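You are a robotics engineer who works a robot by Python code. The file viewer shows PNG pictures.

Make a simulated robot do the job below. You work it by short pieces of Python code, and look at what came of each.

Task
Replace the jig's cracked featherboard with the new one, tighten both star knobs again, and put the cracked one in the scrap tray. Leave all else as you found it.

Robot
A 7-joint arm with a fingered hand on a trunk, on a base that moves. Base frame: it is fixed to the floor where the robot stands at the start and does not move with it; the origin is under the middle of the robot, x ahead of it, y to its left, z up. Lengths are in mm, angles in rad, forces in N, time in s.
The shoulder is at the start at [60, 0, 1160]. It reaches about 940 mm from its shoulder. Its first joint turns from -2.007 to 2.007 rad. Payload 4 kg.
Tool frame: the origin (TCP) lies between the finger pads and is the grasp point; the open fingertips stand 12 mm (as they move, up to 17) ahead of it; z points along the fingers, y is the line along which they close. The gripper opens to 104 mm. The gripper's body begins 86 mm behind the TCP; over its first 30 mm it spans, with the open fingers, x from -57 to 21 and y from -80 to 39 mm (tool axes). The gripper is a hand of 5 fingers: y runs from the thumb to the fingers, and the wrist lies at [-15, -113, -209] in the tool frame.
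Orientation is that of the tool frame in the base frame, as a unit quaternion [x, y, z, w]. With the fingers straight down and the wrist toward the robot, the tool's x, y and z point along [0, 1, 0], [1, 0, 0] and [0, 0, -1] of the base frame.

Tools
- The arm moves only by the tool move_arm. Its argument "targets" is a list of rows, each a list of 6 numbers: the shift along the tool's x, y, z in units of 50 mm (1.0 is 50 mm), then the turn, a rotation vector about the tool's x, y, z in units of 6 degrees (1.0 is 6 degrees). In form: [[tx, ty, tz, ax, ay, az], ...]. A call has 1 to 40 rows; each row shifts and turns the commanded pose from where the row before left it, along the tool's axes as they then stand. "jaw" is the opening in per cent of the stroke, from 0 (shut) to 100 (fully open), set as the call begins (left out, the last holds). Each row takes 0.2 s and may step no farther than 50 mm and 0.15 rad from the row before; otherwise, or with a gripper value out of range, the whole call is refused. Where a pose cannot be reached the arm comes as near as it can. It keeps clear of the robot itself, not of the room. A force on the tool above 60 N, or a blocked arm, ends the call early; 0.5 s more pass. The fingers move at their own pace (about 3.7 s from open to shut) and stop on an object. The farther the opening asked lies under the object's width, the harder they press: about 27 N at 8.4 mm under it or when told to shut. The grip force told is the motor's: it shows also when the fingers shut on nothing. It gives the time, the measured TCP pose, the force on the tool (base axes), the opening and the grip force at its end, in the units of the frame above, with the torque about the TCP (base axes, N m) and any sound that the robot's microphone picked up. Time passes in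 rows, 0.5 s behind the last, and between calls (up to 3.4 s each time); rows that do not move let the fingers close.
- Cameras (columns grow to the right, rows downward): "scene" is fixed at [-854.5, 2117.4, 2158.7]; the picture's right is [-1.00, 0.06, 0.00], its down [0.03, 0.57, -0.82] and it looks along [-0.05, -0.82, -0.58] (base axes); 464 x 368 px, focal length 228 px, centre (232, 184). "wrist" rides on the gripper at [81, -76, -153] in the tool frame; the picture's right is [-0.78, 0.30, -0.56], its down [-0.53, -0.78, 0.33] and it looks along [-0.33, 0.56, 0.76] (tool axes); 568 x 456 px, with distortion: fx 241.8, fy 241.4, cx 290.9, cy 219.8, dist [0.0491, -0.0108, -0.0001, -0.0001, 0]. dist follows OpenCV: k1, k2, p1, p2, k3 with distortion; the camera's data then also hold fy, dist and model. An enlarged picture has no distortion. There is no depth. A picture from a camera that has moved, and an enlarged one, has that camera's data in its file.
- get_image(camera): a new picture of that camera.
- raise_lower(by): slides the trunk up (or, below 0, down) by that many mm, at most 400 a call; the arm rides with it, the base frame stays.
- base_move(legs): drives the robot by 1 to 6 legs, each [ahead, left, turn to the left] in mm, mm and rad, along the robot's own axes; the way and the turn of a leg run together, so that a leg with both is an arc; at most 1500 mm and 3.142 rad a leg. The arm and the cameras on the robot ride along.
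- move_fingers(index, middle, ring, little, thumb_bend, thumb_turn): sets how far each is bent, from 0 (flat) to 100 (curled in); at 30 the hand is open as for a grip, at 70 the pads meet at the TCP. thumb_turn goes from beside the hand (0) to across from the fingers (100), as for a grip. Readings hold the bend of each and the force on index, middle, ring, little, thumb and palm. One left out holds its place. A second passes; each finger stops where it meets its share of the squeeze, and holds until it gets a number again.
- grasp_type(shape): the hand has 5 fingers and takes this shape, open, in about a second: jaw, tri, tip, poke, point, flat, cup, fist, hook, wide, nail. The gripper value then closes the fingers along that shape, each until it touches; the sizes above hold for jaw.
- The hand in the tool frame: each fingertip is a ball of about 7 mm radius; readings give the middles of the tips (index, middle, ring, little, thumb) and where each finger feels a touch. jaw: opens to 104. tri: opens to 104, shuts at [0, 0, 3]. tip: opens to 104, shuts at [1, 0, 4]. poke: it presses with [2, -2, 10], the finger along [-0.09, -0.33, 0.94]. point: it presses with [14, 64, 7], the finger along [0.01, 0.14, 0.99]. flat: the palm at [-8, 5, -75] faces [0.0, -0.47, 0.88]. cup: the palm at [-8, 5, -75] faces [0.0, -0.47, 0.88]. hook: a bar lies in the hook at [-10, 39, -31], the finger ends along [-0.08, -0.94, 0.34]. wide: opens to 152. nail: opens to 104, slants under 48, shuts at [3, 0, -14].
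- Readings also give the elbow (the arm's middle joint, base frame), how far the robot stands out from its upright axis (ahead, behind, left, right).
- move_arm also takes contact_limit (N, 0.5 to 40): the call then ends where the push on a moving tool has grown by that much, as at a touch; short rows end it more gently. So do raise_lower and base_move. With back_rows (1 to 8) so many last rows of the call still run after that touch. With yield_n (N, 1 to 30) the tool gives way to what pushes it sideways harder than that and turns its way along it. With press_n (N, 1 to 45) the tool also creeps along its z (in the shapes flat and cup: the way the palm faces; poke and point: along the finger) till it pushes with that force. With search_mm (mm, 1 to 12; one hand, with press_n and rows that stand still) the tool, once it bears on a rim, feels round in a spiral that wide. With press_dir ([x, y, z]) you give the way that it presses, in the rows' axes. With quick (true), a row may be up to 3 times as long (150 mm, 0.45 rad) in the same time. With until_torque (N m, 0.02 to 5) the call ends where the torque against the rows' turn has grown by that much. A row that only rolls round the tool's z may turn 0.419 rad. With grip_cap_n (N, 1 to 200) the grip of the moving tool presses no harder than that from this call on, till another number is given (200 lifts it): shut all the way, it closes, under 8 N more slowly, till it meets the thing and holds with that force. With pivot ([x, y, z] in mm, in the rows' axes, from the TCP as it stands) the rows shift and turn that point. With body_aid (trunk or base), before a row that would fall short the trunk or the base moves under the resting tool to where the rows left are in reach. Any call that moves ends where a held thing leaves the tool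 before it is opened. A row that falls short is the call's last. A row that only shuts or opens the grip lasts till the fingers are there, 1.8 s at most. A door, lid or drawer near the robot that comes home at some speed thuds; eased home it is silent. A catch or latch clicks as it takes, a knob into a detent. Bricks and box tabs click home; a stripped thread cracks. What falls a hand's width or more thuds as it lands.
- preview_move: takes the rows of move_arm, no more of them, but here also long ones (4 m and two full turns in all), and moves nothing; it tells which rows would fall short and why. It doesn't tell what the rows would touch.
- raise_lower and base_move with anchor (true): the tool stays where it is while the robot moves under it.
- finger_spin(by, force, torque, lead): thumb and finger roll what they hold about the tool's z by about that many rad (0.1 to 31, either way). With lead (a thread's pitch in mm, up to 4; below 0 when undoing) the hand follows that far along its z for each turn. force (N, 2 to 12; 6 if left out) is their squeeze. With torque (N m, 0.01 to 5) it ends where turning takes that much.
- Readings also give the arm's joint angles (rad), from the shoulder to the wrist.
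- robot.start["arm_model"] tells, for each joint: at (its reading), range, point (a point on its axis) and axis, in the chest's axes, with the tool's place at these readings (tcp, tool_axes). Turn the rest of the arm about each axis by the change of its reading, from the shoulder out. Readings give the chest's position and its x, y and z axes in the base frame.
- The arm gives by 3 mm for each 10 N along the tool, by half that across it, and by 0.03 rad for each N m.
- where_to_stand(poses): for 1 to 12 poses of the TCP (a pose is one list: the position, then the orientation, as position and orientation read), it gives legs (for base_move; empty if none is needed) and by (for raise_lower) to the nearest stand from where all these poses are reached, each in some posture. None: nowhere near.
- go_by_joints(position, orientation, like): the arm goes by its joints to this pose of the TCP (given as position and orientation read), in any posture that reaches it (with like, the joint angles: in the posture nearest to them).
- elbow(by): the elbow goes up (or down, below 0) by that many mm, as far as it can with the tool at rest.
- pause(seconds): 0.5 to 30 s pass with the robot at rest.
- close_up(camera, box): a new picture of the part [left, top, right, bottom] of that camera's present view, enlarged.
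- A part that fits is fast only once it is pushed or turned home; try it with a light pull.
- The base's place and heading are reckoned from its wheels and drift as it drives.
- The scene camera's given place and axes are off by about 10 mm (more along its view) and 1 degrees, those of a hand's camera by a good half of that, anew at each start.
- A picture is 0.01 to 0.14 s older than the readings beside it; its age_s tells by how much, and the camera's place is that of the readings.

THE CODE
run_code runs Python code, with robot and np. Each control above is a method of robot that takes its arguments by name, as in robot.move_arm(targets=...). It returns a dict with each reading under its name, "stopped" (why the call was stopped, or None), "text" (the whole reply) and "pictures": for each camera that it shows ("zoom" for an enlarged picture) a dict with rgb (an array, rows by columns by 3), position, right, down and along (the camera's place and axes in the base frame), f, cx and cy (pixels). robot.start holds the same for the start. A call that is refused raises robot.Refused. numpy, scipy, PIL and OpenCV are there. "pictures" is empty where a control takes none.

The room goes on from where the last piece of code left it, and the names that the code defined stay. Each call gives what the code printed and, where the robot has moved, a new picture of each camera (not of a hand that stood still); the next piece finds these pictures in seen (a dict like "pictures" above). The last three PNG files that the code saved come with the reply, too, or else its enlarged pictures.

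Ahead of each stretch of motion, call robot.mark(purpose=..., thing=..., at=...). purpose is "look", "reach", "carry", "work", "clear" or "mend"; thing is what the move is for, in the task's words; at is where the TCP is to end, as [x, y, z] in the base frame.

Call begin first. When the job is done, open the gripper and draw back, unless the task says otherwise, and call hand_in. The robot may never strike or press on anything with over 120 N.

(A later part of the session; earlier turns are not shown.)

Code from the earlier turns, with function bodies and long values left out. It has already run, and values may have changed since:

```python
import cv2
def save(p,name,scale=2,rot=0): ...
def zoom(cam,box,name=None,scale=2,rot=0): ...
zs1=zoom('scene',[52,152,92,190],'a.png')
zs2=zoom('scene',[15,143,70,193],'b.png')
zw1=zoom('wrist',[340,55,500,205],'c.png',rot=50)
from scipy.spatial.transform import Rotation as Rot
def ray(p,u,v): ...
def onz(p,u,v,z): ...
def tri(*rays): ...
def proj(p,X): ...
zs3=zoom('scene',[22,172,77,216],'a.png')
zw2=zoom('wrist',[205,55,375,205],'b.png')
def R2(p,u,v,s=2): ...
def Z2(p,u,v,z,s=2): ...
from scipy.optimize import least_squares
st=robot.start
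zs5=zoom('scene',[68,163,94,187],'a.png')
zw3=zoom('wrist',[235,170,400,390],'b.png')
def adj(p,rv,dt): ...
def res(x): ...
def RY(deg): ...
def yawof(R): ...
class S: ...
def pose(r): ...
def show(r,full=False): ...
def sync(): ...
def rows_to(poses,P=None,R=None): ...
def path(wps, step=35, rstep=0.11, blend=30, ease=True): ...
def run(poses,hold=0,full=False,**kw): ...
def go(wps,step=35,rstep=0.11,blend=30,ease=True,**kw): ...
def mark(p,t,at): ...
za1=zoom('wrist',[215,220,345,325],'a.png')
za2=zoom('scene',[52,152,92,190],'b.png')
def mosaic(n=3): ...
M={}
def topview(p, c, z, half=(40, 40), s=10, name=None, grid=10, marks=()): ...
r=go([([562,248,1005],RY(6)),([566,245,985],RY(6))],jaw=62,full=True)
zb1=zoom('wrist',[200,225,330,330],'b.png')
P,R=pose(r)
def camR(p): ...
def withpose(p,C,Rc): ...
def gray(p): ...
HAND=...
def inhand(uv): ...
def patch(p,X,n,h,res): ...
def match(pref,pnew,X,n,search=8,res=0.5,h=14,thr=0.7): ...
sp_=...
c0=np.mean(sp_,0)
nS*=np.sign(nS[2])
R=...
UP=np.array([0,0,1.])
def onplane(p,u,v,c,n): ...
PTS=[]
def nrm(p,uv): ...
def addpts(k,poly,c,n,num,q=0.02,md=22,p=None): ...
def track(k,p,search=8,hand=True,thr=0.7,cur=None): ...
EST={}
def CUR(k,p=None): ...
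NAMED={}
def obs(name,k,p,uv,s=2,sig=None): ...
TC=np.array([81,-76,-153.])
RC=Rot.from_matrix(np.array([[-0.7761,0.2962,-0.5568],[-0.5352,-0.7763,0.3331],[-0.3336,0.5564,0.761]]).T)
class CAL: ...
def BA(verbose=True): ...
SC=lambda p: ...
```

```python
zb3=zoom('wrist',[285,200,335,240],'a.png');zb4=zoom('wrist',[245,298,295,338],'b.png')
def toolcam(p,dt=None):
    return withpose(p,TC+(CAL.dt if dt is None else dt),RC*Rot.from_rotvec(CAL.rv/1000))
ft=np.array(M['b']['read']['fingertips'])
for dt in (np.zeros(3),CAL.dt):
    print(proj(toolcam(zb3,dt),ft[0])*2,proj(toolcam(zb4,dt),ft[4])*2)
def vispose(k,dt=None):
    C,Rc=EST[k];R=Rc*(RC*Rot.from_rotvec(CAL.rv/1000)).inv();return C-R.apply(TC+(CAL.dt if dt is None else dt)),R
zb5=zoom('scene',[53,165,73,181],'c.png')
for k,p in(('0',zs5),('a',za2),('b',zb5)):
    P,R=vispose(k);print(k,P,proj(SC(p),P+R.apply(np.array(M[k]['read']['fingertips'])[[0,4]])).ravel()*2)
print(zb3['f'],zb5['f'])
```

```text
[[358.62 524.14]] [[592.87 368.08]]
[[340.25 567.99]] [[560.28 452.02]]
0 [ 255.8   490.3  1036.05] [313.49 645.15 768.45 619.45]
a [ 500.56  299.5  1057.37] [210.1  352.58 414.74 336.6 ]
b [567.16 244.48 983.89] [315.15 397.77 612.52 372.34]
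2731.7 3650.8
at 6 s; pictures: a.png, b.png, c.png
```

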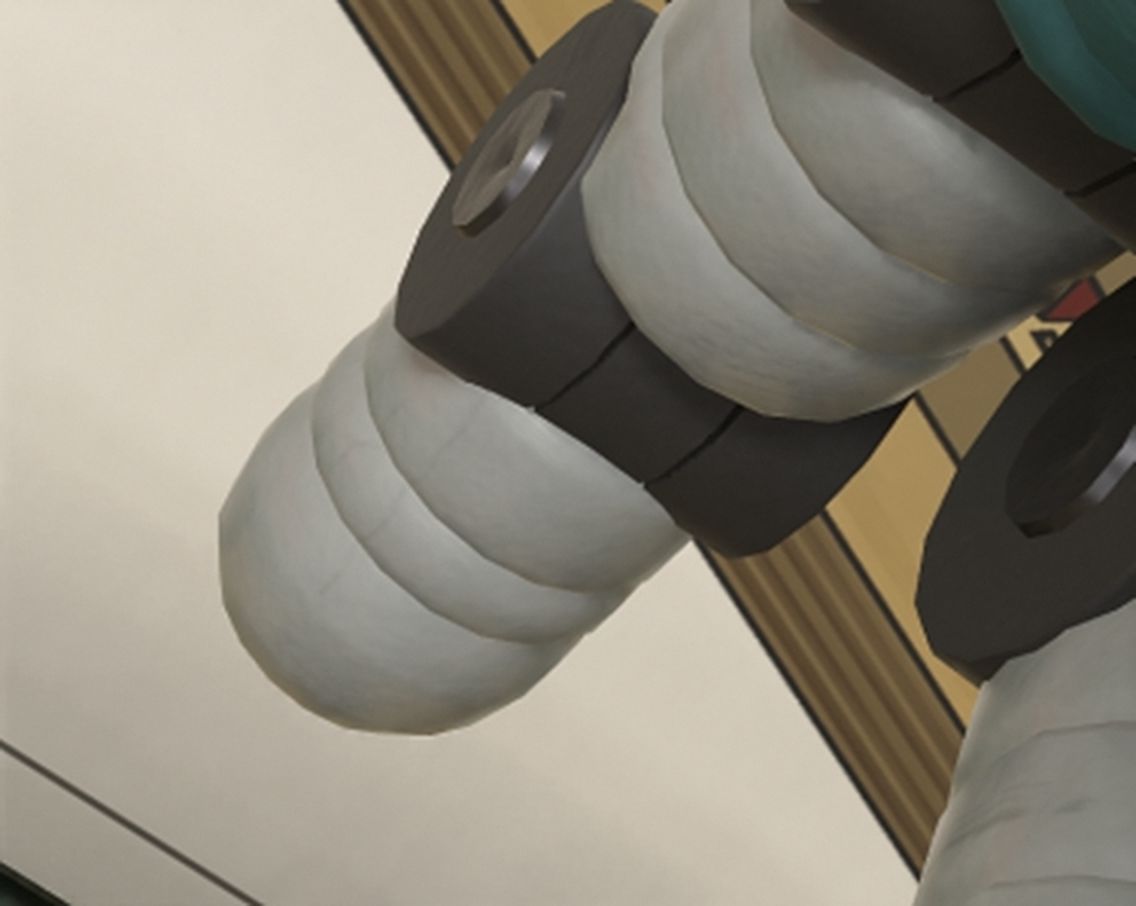

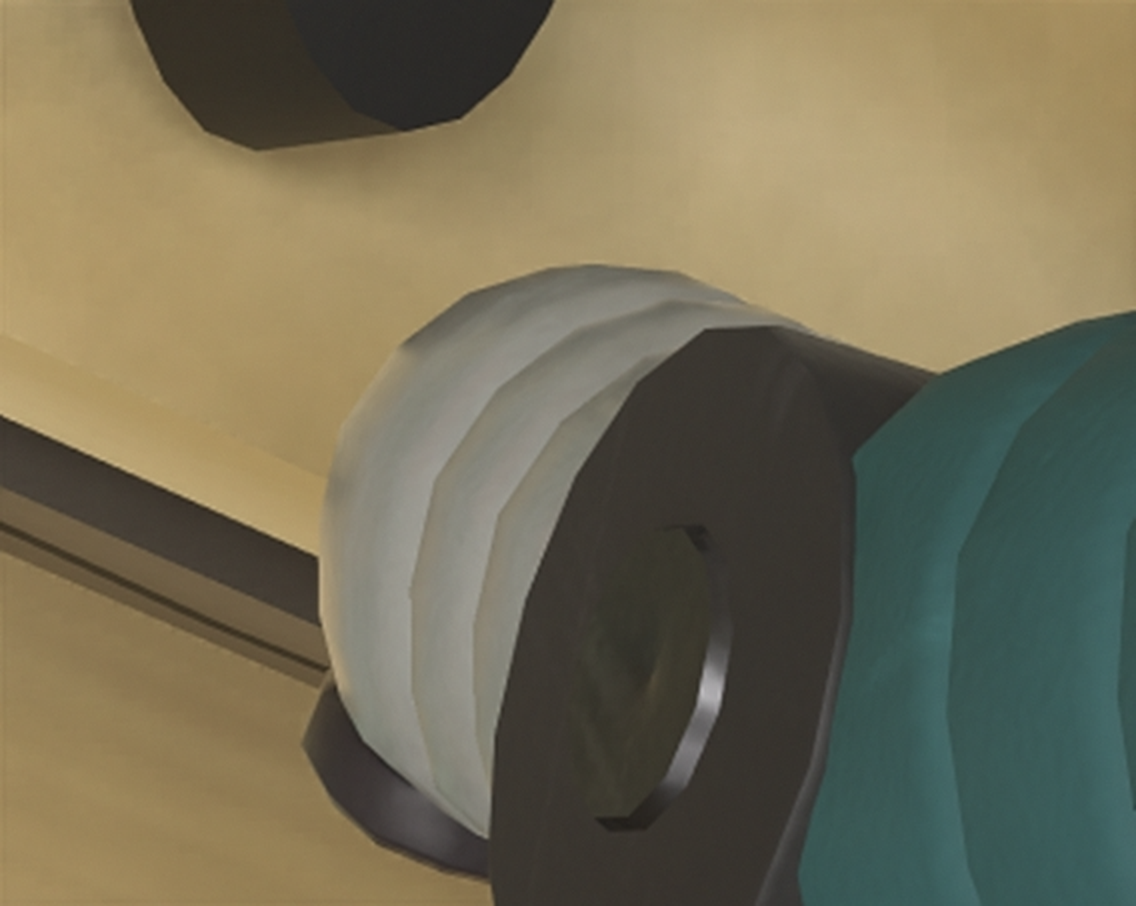

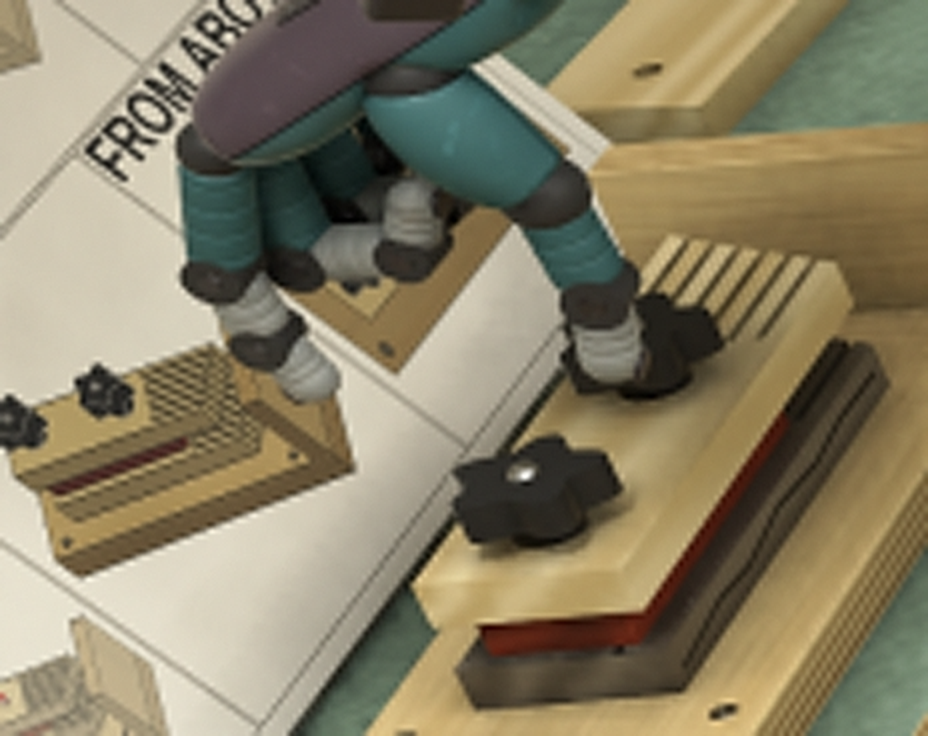

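```python
sil_i=[(219,515),(221,580),(240,645),(285,697),(355,730),(430,735),(480,718),(265,430),(238,475)]
sil_t=[(319,570),(323,490),(342,425),(400,348),(470,293),(545,270),(600,264),(325,650),(345,710),(680,272)]
def fres(x,use_scene=True):
    dt=x[:3];r=[]
    for z,s,c,rad in((zb3,sil_i,ft[0],x[3]),(zb4,sil_t,ft[4],x[4])):
        for uv in s:
            o,d=R2(toolcam(z,dt),*uv);r.append((np.linalg.norm(np.cross(c-o,d))-rad)/0.4)
    r+=[(x[3]-7)/1,(x[4]-7.5)/1]
    r+=list(((proj(toolcam(zw3,dt),np.array(st['fingertips']))*2-np.array([[515,137],[572,182],[641,215],[758,240],[335,768]]))/6).ravel())
    if use_scene:
      for k,p,ob in(('0',zs5,[303,618,768,595]),('a',za2,[208,340,413,320]),('b',zb5,[313,377,610,355])):
        P,R=vispose(k,dt);r+=list((proj(SC(p),P+R.apply(np.array(M[k]['read']['fingertips'])[[0,4]])).ravel()*2-ob)/(p['f']/500))
    return np.array(r)
for u in (False,True):
    s_=least_squares(fres,[0,0,0,7,7.5],args=(u,));print(s_.x,s_.fun)
print(RC.inv().apply(s_.x[:3]))
```

```text
[-2.56  6.51  8.68  6.62  7.83] [ 0.19 -0.25  0.03 -0.02 -0.15  0.08  0.04  0.13 -0.21 -0.25  0.17  0.47  0.15  0.13 -0.29 -0.33  0.02  0.15 -0.08 -0.38  0.33 -0.41  0.4   0.1
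 -0.51  0.88  0.82 -0.39 -0.79 -0.95  0.44]
[-2.71  6.6   9.12  6.71  7.86] [ 0.14 -0.17  0.19  0.17 -0.01  0.11 -0.04 -0.15 -0.36 -0.23  0.21  0.52  0.2   0.15 -0.29 -0.37  0.01  0.11 -0.17 -0.29  0.36 -0.31  0.25  0.21
 -0.64  1.02  0.71 -0.21 -0.9  -0.9   0.56  1.38  0.89  0.16  0.51  0.37 -0.24  0.43  0.68  0.19 -0.09  0.35 -0.56]
[-1.02 -0.64 11.52]
at 6 s; pictures: none, as the robot has not moved
```

```python
DT0=np.array([-2.7,6.6,9.1])
import scipy.sparse as sps, scipy.sparse.linalg as spl
def BA(verbose=True,sdt=0.3):
    keys=list(M.keys())+['S'];ki={k:i for i,k in enumerate(keys)}
    pts=[t for t in PTS if len(t['obs'])>1 and t['X'] is not None]
    C0=np.array([M[k]['position'] if k!='S' else zs1['position'] for k in keys]);Rc0=Rot.concatenate([camR(M[k] if k!='S' else zs1) for k in keys])
    Rt=Rc0[:-1]*RC.inv()
    Ct=np.array([M[k]['read']['position'] for k in keys[:-1]])+Rt.apply(TC)
    oi=np.array([(ki[k],j) for j,t in enumerate(pts) for k in t['obs']]);ox=np.array([t['obs'][k][0] for t in pts for k in t['obs']]);osg=np.array([t['obs'][k][1] for t in pts for k in t['obs']])
    nb=[j for j,t in enumerate(pts) if t['tag']=='bench'];nk=len(keys);o0=9+6*nk
    isw=(oi[:,0]<nk-1)[:,None]
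    X0=np.array([t['X'] for t in pts])
    def f(x):
        cam=x[9:o0].reshape(nk,6);X=x[o0:].reshape(-1,3);Rc=Rc0*Rot.from_rotvec(cam[:,:3]/1000);C=C0+cam[:,3:]
        Y=np.einsum('nji,nj->ni',Rc.as_matrix()[oi[:,0]],X[oi[:,1]]-C[oi[:,0]])
        e=(Y[:,:2]/Y[:,2:]+isw*x[7:9]/725-ox)/osg[:,None]
        m=np.linalg.norm(e,axis=1,keepdims=True)+1e-9;e=e*np.sqrt(2*np.log1p(m*m/2))/m
        d=Rt.apply(x[3:6])
        return np.concatenate([e.ravel(),(X[nb,2]-x[6])/0.2,((X-X0)/200).ravel(),((cam[:-1,:3]-x[:3])/2.0).ravel(),((cam[:-1,3:]-d)/1.0).ravel(),((C[:-1]-Ct-d)/1.2).ravel(),cam[-1,:3]/15,cam[-1,3:]/12,x[:3]/10,(x[3:6]-DT0)/sdt,x[7:9]/0.7])
    x=np.concatenate([CAL.rv,CAL.dt,[CAL.zb],CAL.pp]+[np.concatenate([(Rc0[i].inv()*EST[k][1]).as_rotvec()*1000,EST[k][0]-C0[i]]) if k in EST else np.zeros(6) for i,k in enumerate(keys)]+[X0.ravel()])
    lam=1e-4;r=f(x);no=len(oi)
    rowpt=np.concatenate([np.repeat(oi[:,1],2),nb,np.repeat(np.arange(len(pts)),3)]).astype(int);nr=len(rowpt)
    for it in range(40):
        Jc=np.stack([(f(x+1e-4*np.eye(1,len(x),i)[0])-r)/1e-4 for i in range(o0)],1)
        I=[];Jx=[];D=[]
        for a in range(3):
            dx=np.zeros(len(x));dx[o0+a::3]=1e-4;D.append(((f(x+dx)-r)/1e-4)[:nr]);I.append(np.arange(nr));Jx.append(rowpt*3+a)
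        J=sps.hstack([sps.csr_matrix(Jc),sps.csr_matrix((np.concatenate(D),(np.concatenate(I),np.concatenate(Jx))),shape=(len(r),3*len(pts)))]).tocsr()
        A=(J.T@J).tocsc();g=J.T@r
        for _ in range(10):
            dx=-spl.spsolve(A+lam*sps.identity(len(x),format='csc'),g);rn=f(x+dx)
            if rn@rn<r@r: break
            lam*=10
        else: break
        x=x+dx;dc=r@r-rn@rn;r=rn;lam/=5
        if dc<0.01: break
    cam=x[9:o0].reshape(nk,6);CAL.rv=x[:3];CAL.dt=x[3:6];CAL.zb=x[6];CAL.pp=x[7:9]
    for i,k in enumerate(keys): EST[k]=(C0[i]+cam[i,3:],Rc0[i]*Rot.from_rotvec(cam[i,:3]/1000))
    for t,X in zip(pts,x[o0:].reshape(-1,3)): t['X']=X
    e=np.linalg.norm(r[:2*no].reshape(-1,2),axis=1)
    print('it',it,'mount',x[:6],'bench z %.2f'%x[6],'pp',x[7:9])
    if verbose:
        for i,k in enumerate(keys): print(k,(oi[:,0]==i).sum(),'med %.2f'%np.median(e[oi[:,0]==i]),cam[i],(vispose(k)[0]-M[k]['read']['position']) if k!='S' else '')
    if verbose==2:
        for n,t in NAMED.items(): print(n,t['X'])
BA(2)
zt=NAMED['stud1']['X'][2]
print('stud2',Z2(SC(za2),390,383.5,zt),'stud1',Z2(SC(za2),327,468,zt))
topview(CUR('b',zb1),(568,241),zt-2,name='a.png')
topview(CUR('b'),(570,200),NAMED['screw far']['X'][2],half=(110,200),s=3.5,name='b.png',grid=20)
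```

```text
it 2 mount [-15.02   3.27  -2.19  -2.7    6.6    9.09] bench z 858.86 pp [-0.08 -0.06]
a 150 med 0.12 [-15.02   3.51  -1.96   6.63  -2.72  -8.81] [ 1.   -0.84  0.44]
b 141 med 0.10 [-15.6    2.85  -3.44   6.14  -1.34  -8.9 ] [ 0.61  1.02 -0.65]
0 63 med 0.16 [-15.03   3.57  -1.26   7.07  -2.47  -8.86] [-0.97 -0.5  -0.66]
S 18 med 0.42 [ -6.34  17.38 -12.02  -0.98   4.27  -4.73] 
stud1 [566.7  241.99 941.99]
screw far [603.95 284.88 877.08]
screw near [518.39 274.59 877.76]
base c [614.97 298.46 874.75]
base c2 [505.44 285.03 874.75]
top c [535.   264.23 922.28]
top c2 [590.37 271.01 921.93]
top cb [535.02 264.12 906.27]
low cb [535.02 264.2  877.73]
low c2 [590.72 270.83 891.35]
screw3 [544.6   63.41 877.13]
fence c [536.81  29.55 935.01]
bench corner [439.27 578.52 858.69]
sheet foot [831.05 397.61 861.14]
x1 [721.02 275.12 983.64]
x2 [642.82 365.62 871.79]
x3 [655.68 266.9  872.43]
sheet TR [ 838.62  -22.49 1125.26]
stud2 [575.55 164.72 941.99] stud1 [566.84 241.17 941.99]
at 6 s; pictures: a.png, b.png
```

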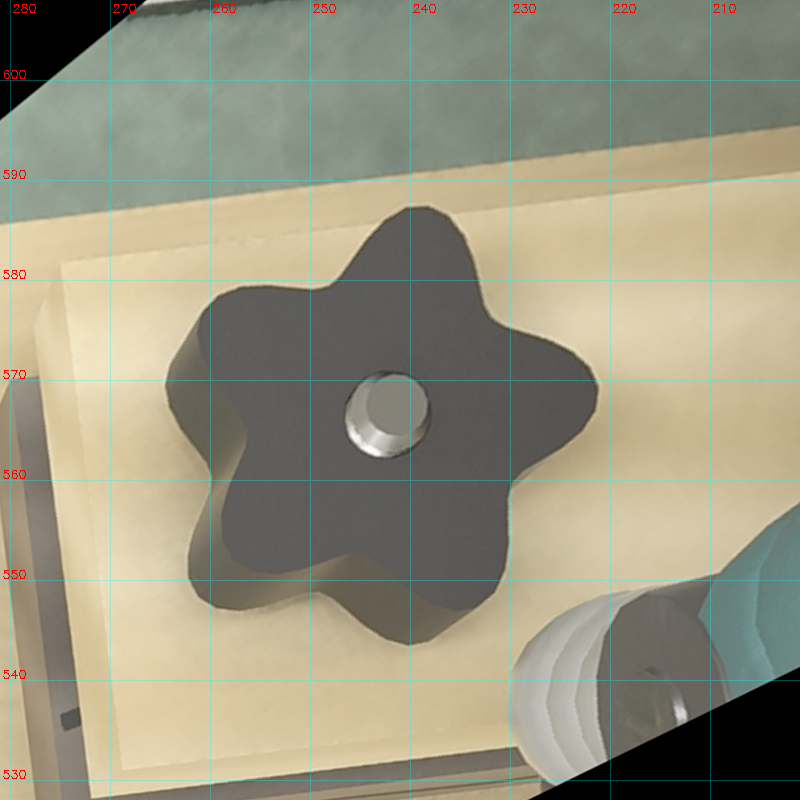

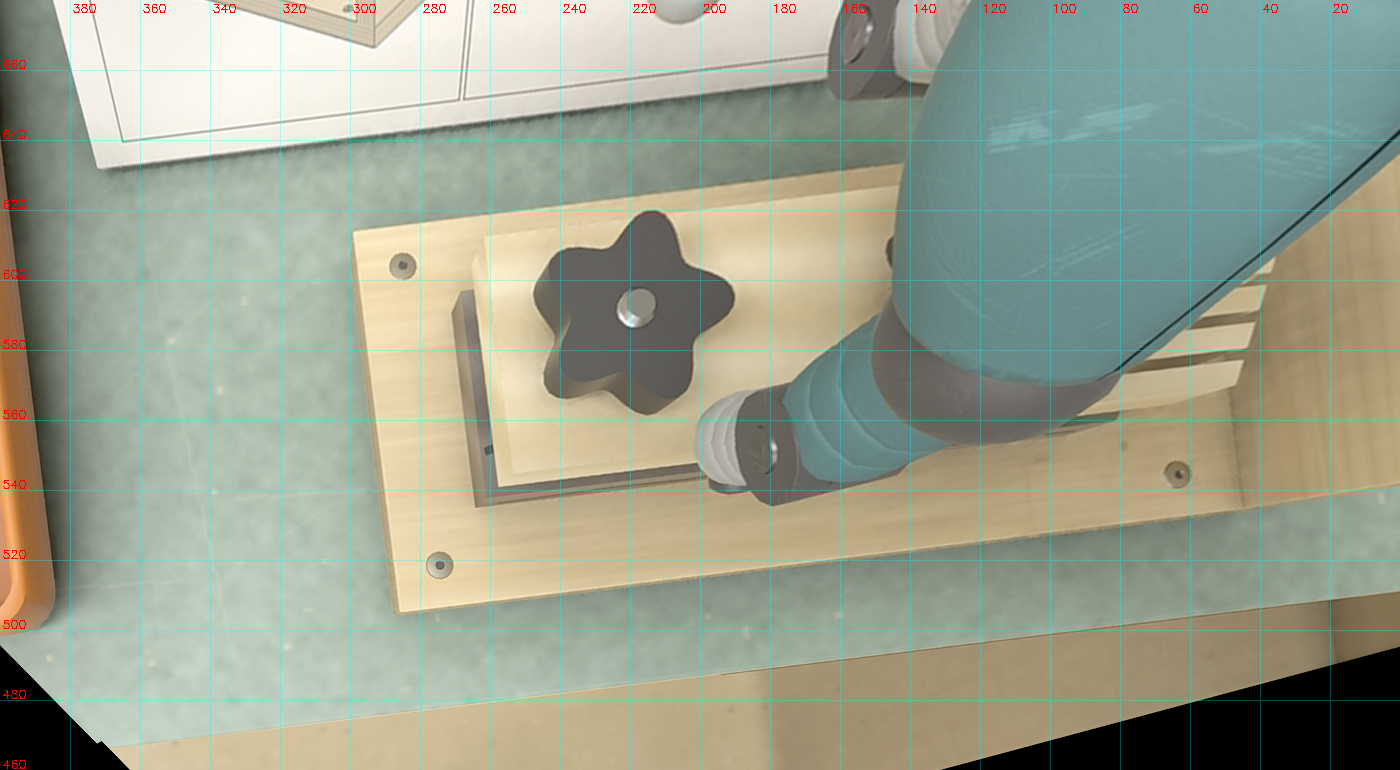

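```python
def predict(p):
    Rc=camR(p);Rt=Rc*RC.inv()
    return p['position']+Rt.apply(CAL.dt),Rc*Rot.from_rotvec(CAL.rv/1000)
def pnp(k):
    pts=[t for t in PTS if k in t['obs'] and len(t['obs'])>2]
    X=np.array([t['X'] for t in pts]);ox=np.array([t['obs'][k][0] for t in pts]);C,Rc=EST[k]
    def f(x):
        Y=(Rc*Rot.from_rotvec(x[:3]/1000)).inv().apply(X-C-x[3:])
        return np.concatenate([((Y[:,:2]/Y[:,2:]-ox)*725+CAL.pp).ravel()/0.3,x/20])
    s=least_squares(f,np.zeros(6),loss='soft_l1');s=least_squares(f,s.x,loss='cauchy')
    EST[k]=(C+s.x[3:],Rc*Rot.from_rotvec(s.x[:3]/1000))
    e=np.linalg.norm(s.fun[:-6].reshape(-1,2),axis=1)*0.3
    for t,ee in zip(pts,e):
        if ee>2: del t['obs'][k]
    return len(pts),int((e<2).sum()),round(float(np.median(e)),2)
def locate(k,name=None):
    p=M[k]=mosaic();gray(p);EST[k]=predict(p)
    track(k,CUR(k));q=pnp(k);P,R=vispose(k);S.V=(P,R)
    print('vis',k,q,'P',P,'yaw %.2f'%yawof(R),'zax',R.apply([0,0,1])[:2]*57.3,'| vis-cmd',P-S.P,np.degrees((R*S.R.inv()).as_rotvec()),'| vis-read',P-S.last['position'])
    if name: save(p,name,1)
    return P,R
J=7.05
ST1=np.array([566.7,242.0]);
mark('reach','first star knob',[566.7,242,938])
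r=go([([566.2,242.3,939],RY(J))],step=20,jaw=52)
locate('c')
zc1=zoom('wrist',[230,215,340,315],'a.png')
zc2=zoom('scene',[53,165,73,181],'b.png')
```

```text
t 7.8 P [566.2 241.  937.1] yaw 6.97 zax [0.08 0.09] F [0.4, 0.1, -0.1] T [0.01, 0.01, -0.01] w 53.3 grip 0.0 ff [0.1, 0.1, 0.1, 0.0, 0.0, 0.1] stopped None
    chest axes: [[1.0, 0.0, -0.0015], [0.0, 1.0, -0.0016], [0.0015, 0.0016, 1.0]]
   meas-cmd [ 0.  -1.3 -1.9] [ 0.09 -0.08 -0.08]
vis c (95, 93, 0.15) P [566.2  240.47 938.52] yaw 6.87 zax [-0.05  0.12] | vis-cmd [ 0.   -1.83 -0.48] [ 0.12  0.05 -0.18] | vis-read [ 0.   -0.53  1.42]
at 8 s; pictures: scene, wrist, a.png, b.png
```

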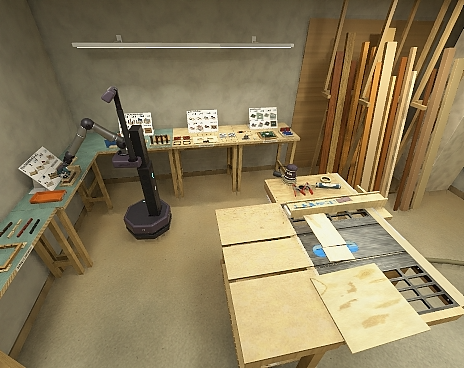

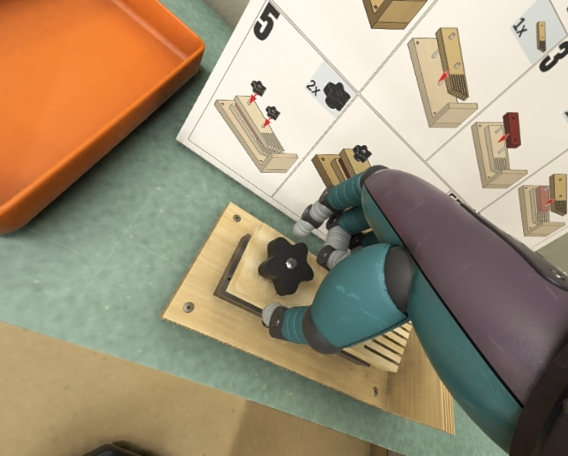

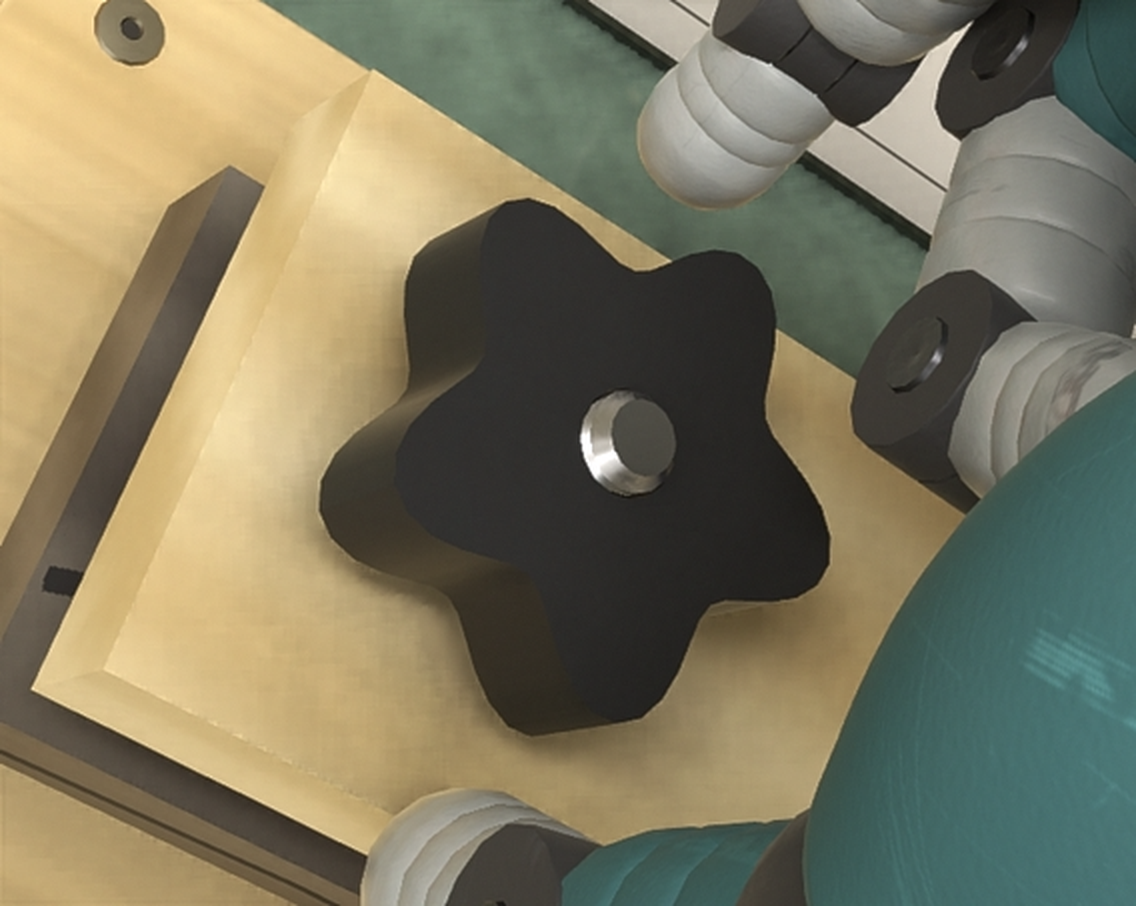

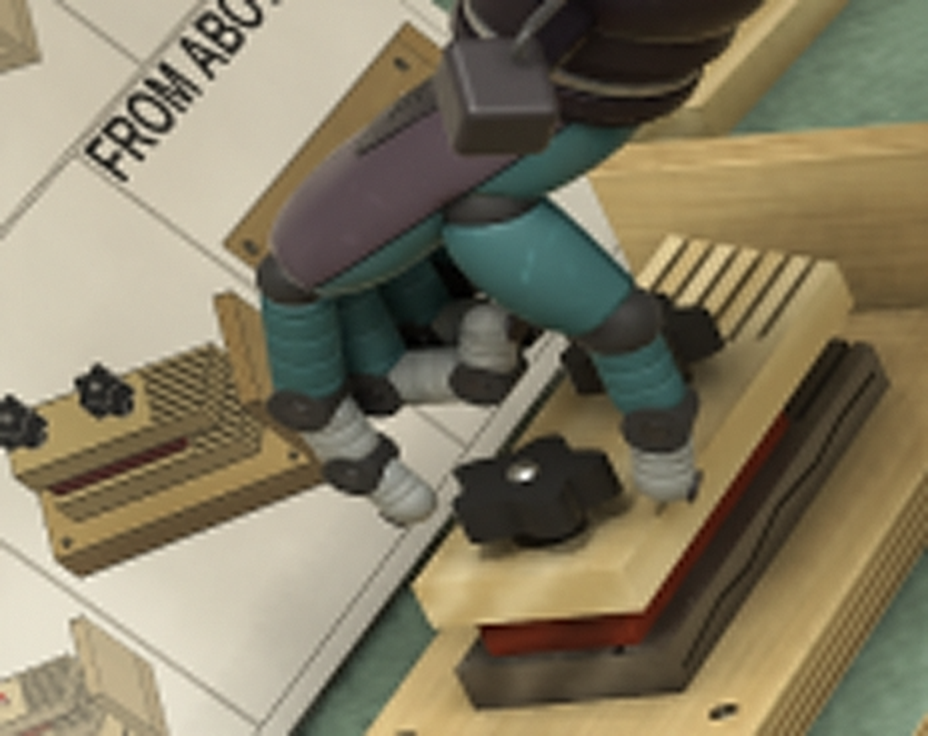

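```python
r=go([(S.P+[0.5,1.5,0],RY(J))],jaw=37,hold=2,full=True)
locate('d')
zd1=zoom('wrist',[230,215,340,315],'a.png')
```

```text
clock: 9.1
position: [568.5, 242.7, 939.3]
orientation: [0.663, 0.749, 0.001, 0.0]
ft_force: [-1.4, -0.4, -0.2]
mean force: [-1.03, 0.04, -0.18]
wrist_torque: [0.0, -0.01, 0.01]
width: 40.1
grip_force: 0.0
shape: tip
bend: [55.0, 93.0, 95.0, 96.0, 55.0, 100.0]
finger forces: [0.0, 0.1, 0.1, 0.0, 1.0, 0.0]
fingertips: [[0.1, 26.3, 4.1], [-9.6, -4.0, -47.4], [-25.5, -7.1, -55.0], [-36.8, -7.7, -61.7], [-0.4, -29.4, 2.8]]
touch: [-, -, -, -, [-1.5, -21.9, 2.4]]
joint angles: [-0.757, 0.75, -0.347, 1.752, -0.384, 0.079, 0.827]
elbow: [235.4, 164.7, 1418.7]
joints allow a turn about the tool's z of: [2.793, -3.491]
trunk travel left (down, up): [-740.0, 250.0]
robot x, y, heading: [1.3, -2.5, 0.003]
stands out: [617.0, 276.0, 276.0, 276.0]
chest position: [1.1, 2.4, 1159.7]
chest axes: [[1.0, 0.0001, -0.0014], [-0.0001, 1.0, -0.0016], [0.0014, 0.0016, 1.0]]
   meas-cmd [ 1.8 -1.1  0.3] [ 0.09 -0.08 -0.08]
vis d (95, 95, 0.14) P [566.99 242.46 938.25] yaw 6.85 zax [-0.02  0.14] | vis-cmd [ 0.29 -1.34 -0.75] [ 0.14  0.02 -0.2 ] | vis-read [-1.51 -0.24 -1.05]
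at 9 s; pictures: scene, wrist, a.png
```

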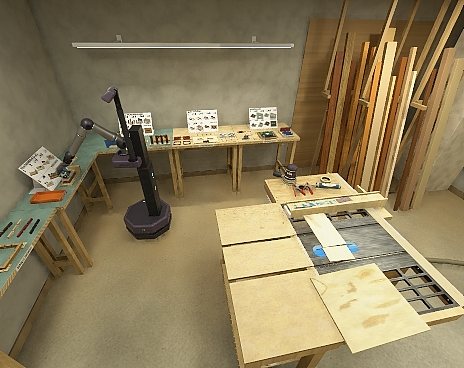

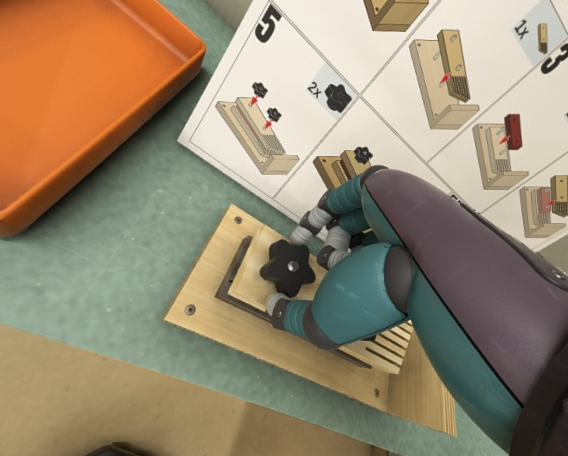

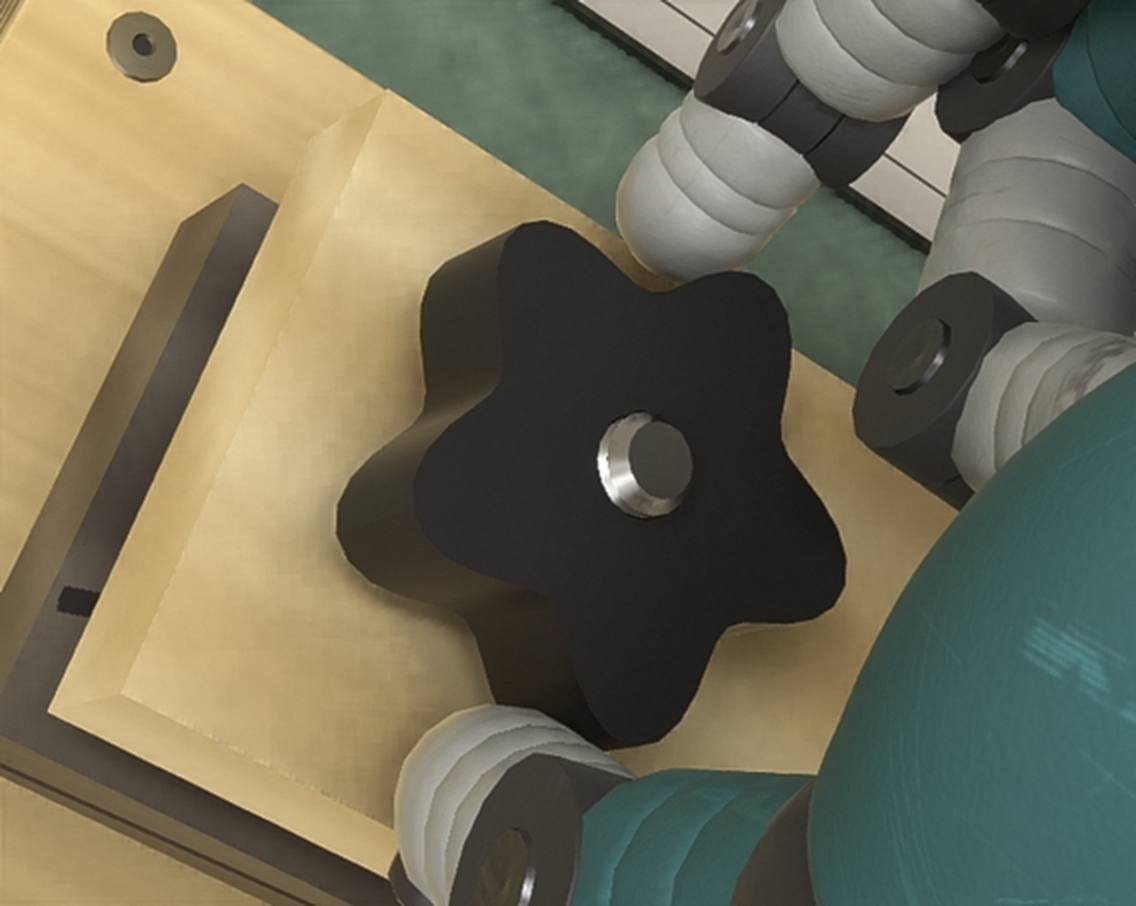

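```python
mark('work','first star knob',[566.7,242,942])
r=robot.finger_spin(by=-6.3,force=10,lead=-1.25);show(r,True)
locate('e')
ze1=zoom('wrist',[230,215,340,315],'a.png')
ze2=zoom('scene',[53,165,73,181],'b.png')
```

```text
clock: 37.2
position: [567.1, 251.0, 941.6]
orientation: [0.752, -0.659, -0.009, 0.003]
ft_force: [0.6, 0.6, -0.2]
mean force: [-0.63, 0.22, -0.12]
wrist_torque: [0.02, -0.01, -0.02]
width: 48.0
grip_force: 0.1
shape: tip
bend: [51.0, 93.0, 95.0, 97.0, 52.0, 100.0]
finger forces: [0.1, 0.1, 0.1, 0.0, 0.0, 0.0]
fingertips: [[-0.9, 32.0, 4.8], [-8.0, -3.7, -48.3], [-24.3, -6.9, -56.2], [-36.2, -7.8, -62.9], [0.2, -31.6, 3.4]]
joint angles: [-0.197, 1.464, 1.086, 0.508, -0.745, 2.005, -2.576]
elbow: [400.1, 66.2, 1195.8]
trunk travel left (down, up): [-740.0, 250.0]
robot x, y, heading: [1.3, -2.5, 0.003]
stands out: [748.0, 276.0, 335.0, 276.0]
chest position: [2.1, 0.9, 1159.9]
chest axes: [[1.0, 0.0, -0.0023], [0.0, 1.0, -0.0014], [0.0023, 0.0014, 1.0]]
fingers rolled: -6.283
strokes: 3
   meas-cmd [0.4 7.2 2.6] [  -1.57    0.67 -179.5 ]
vis e (9, 9, 0.12) P [568.39 248.62 940.32] yaw -172.32 zax [-0.91  0.3 ] | vis-cmd [1.69 4.82 1.32] [  -1.41    0.47 -179.37] | vis-read [ 1.29 -2.38 -1.28]
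at 37 s; pictures: scene, wrist, a.png, b.png
```

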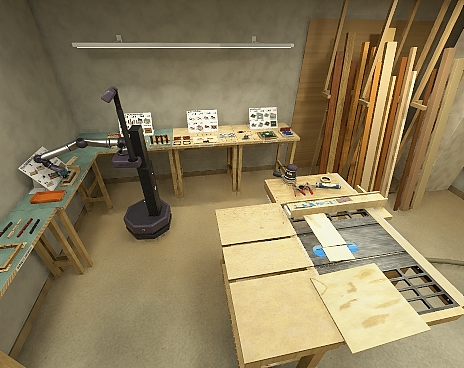

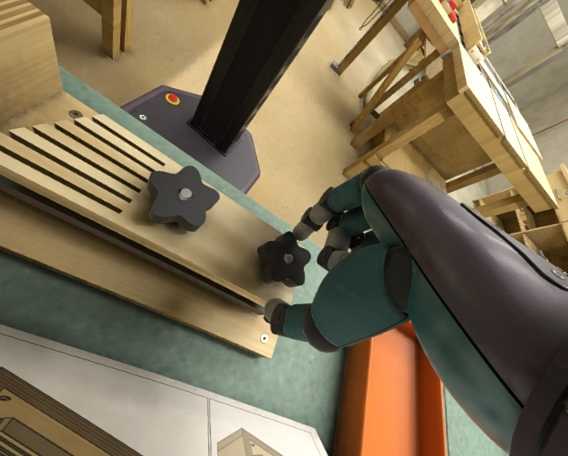

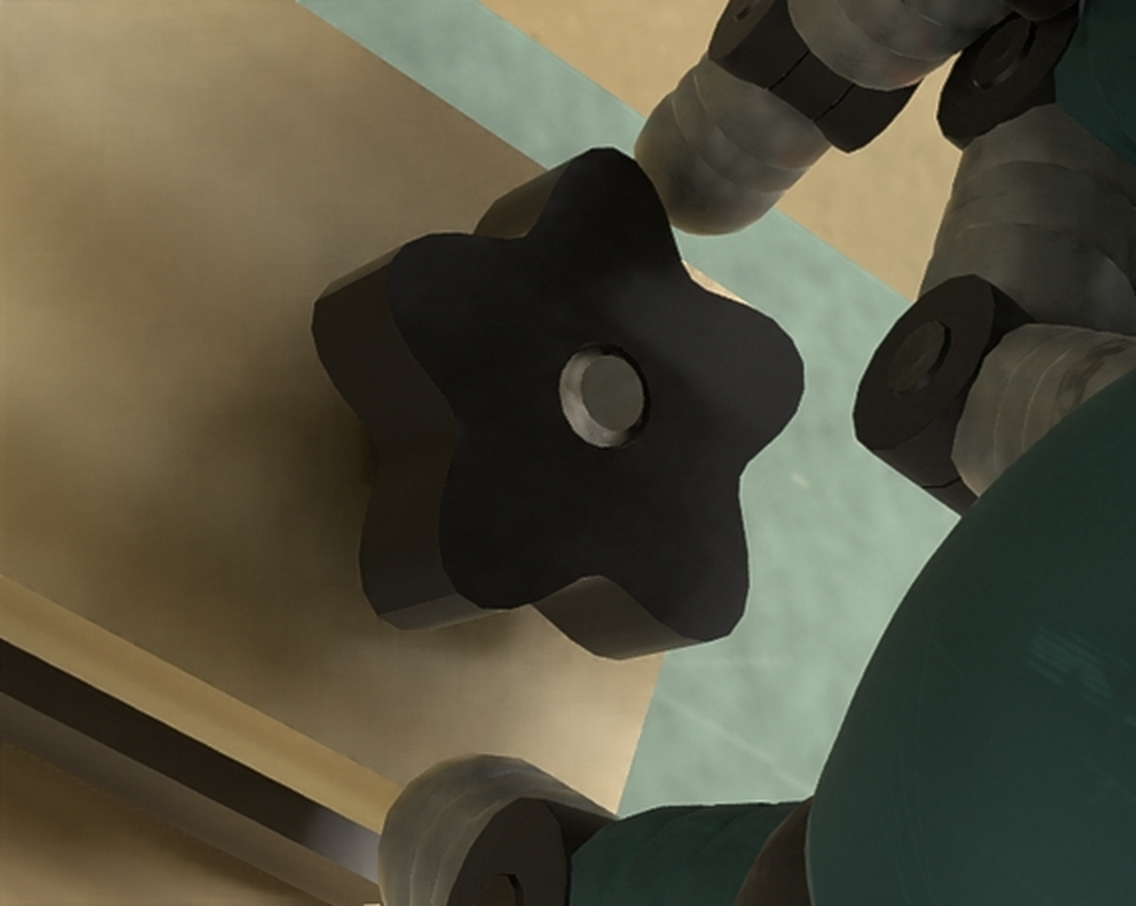

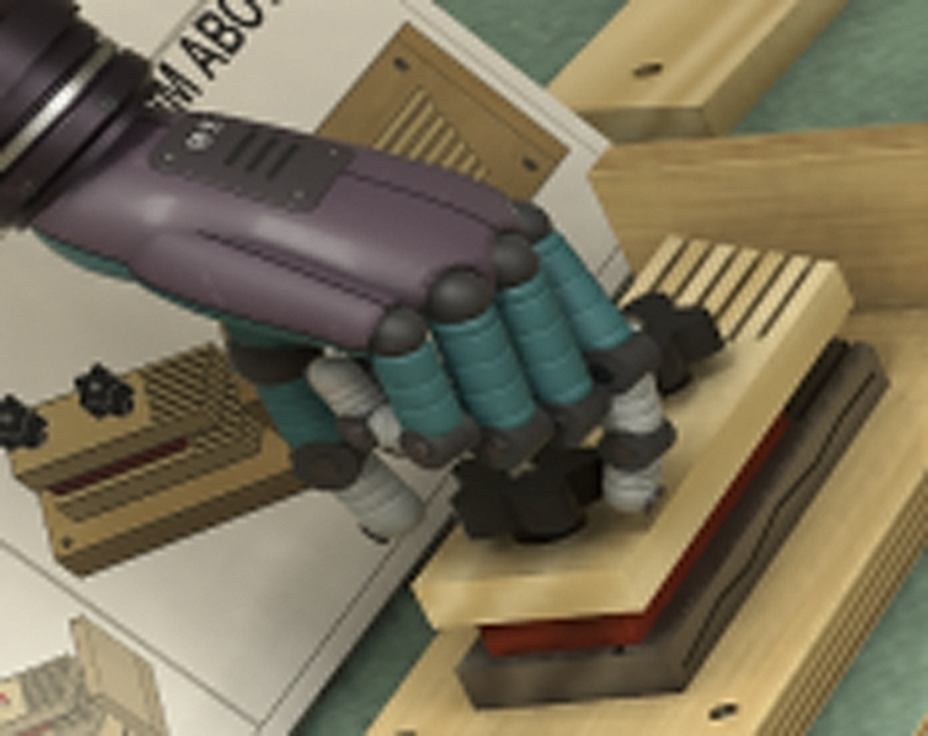

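```python
save(M['e'],'a.png',1)
ze3=zoom('wrist',[135,155,235,235]);save((255*(ze3['rgb']/255.)**0.6).astype(np.uint8),'b.png')
ze4=zoom('wrist',[245,225,325,292]);save((255*(ze4['rgb']/255.)**0.5).astype(np.uint8),'c.png')
```

```text
at 37 s; pictures: a.png, b.png, c.png
```

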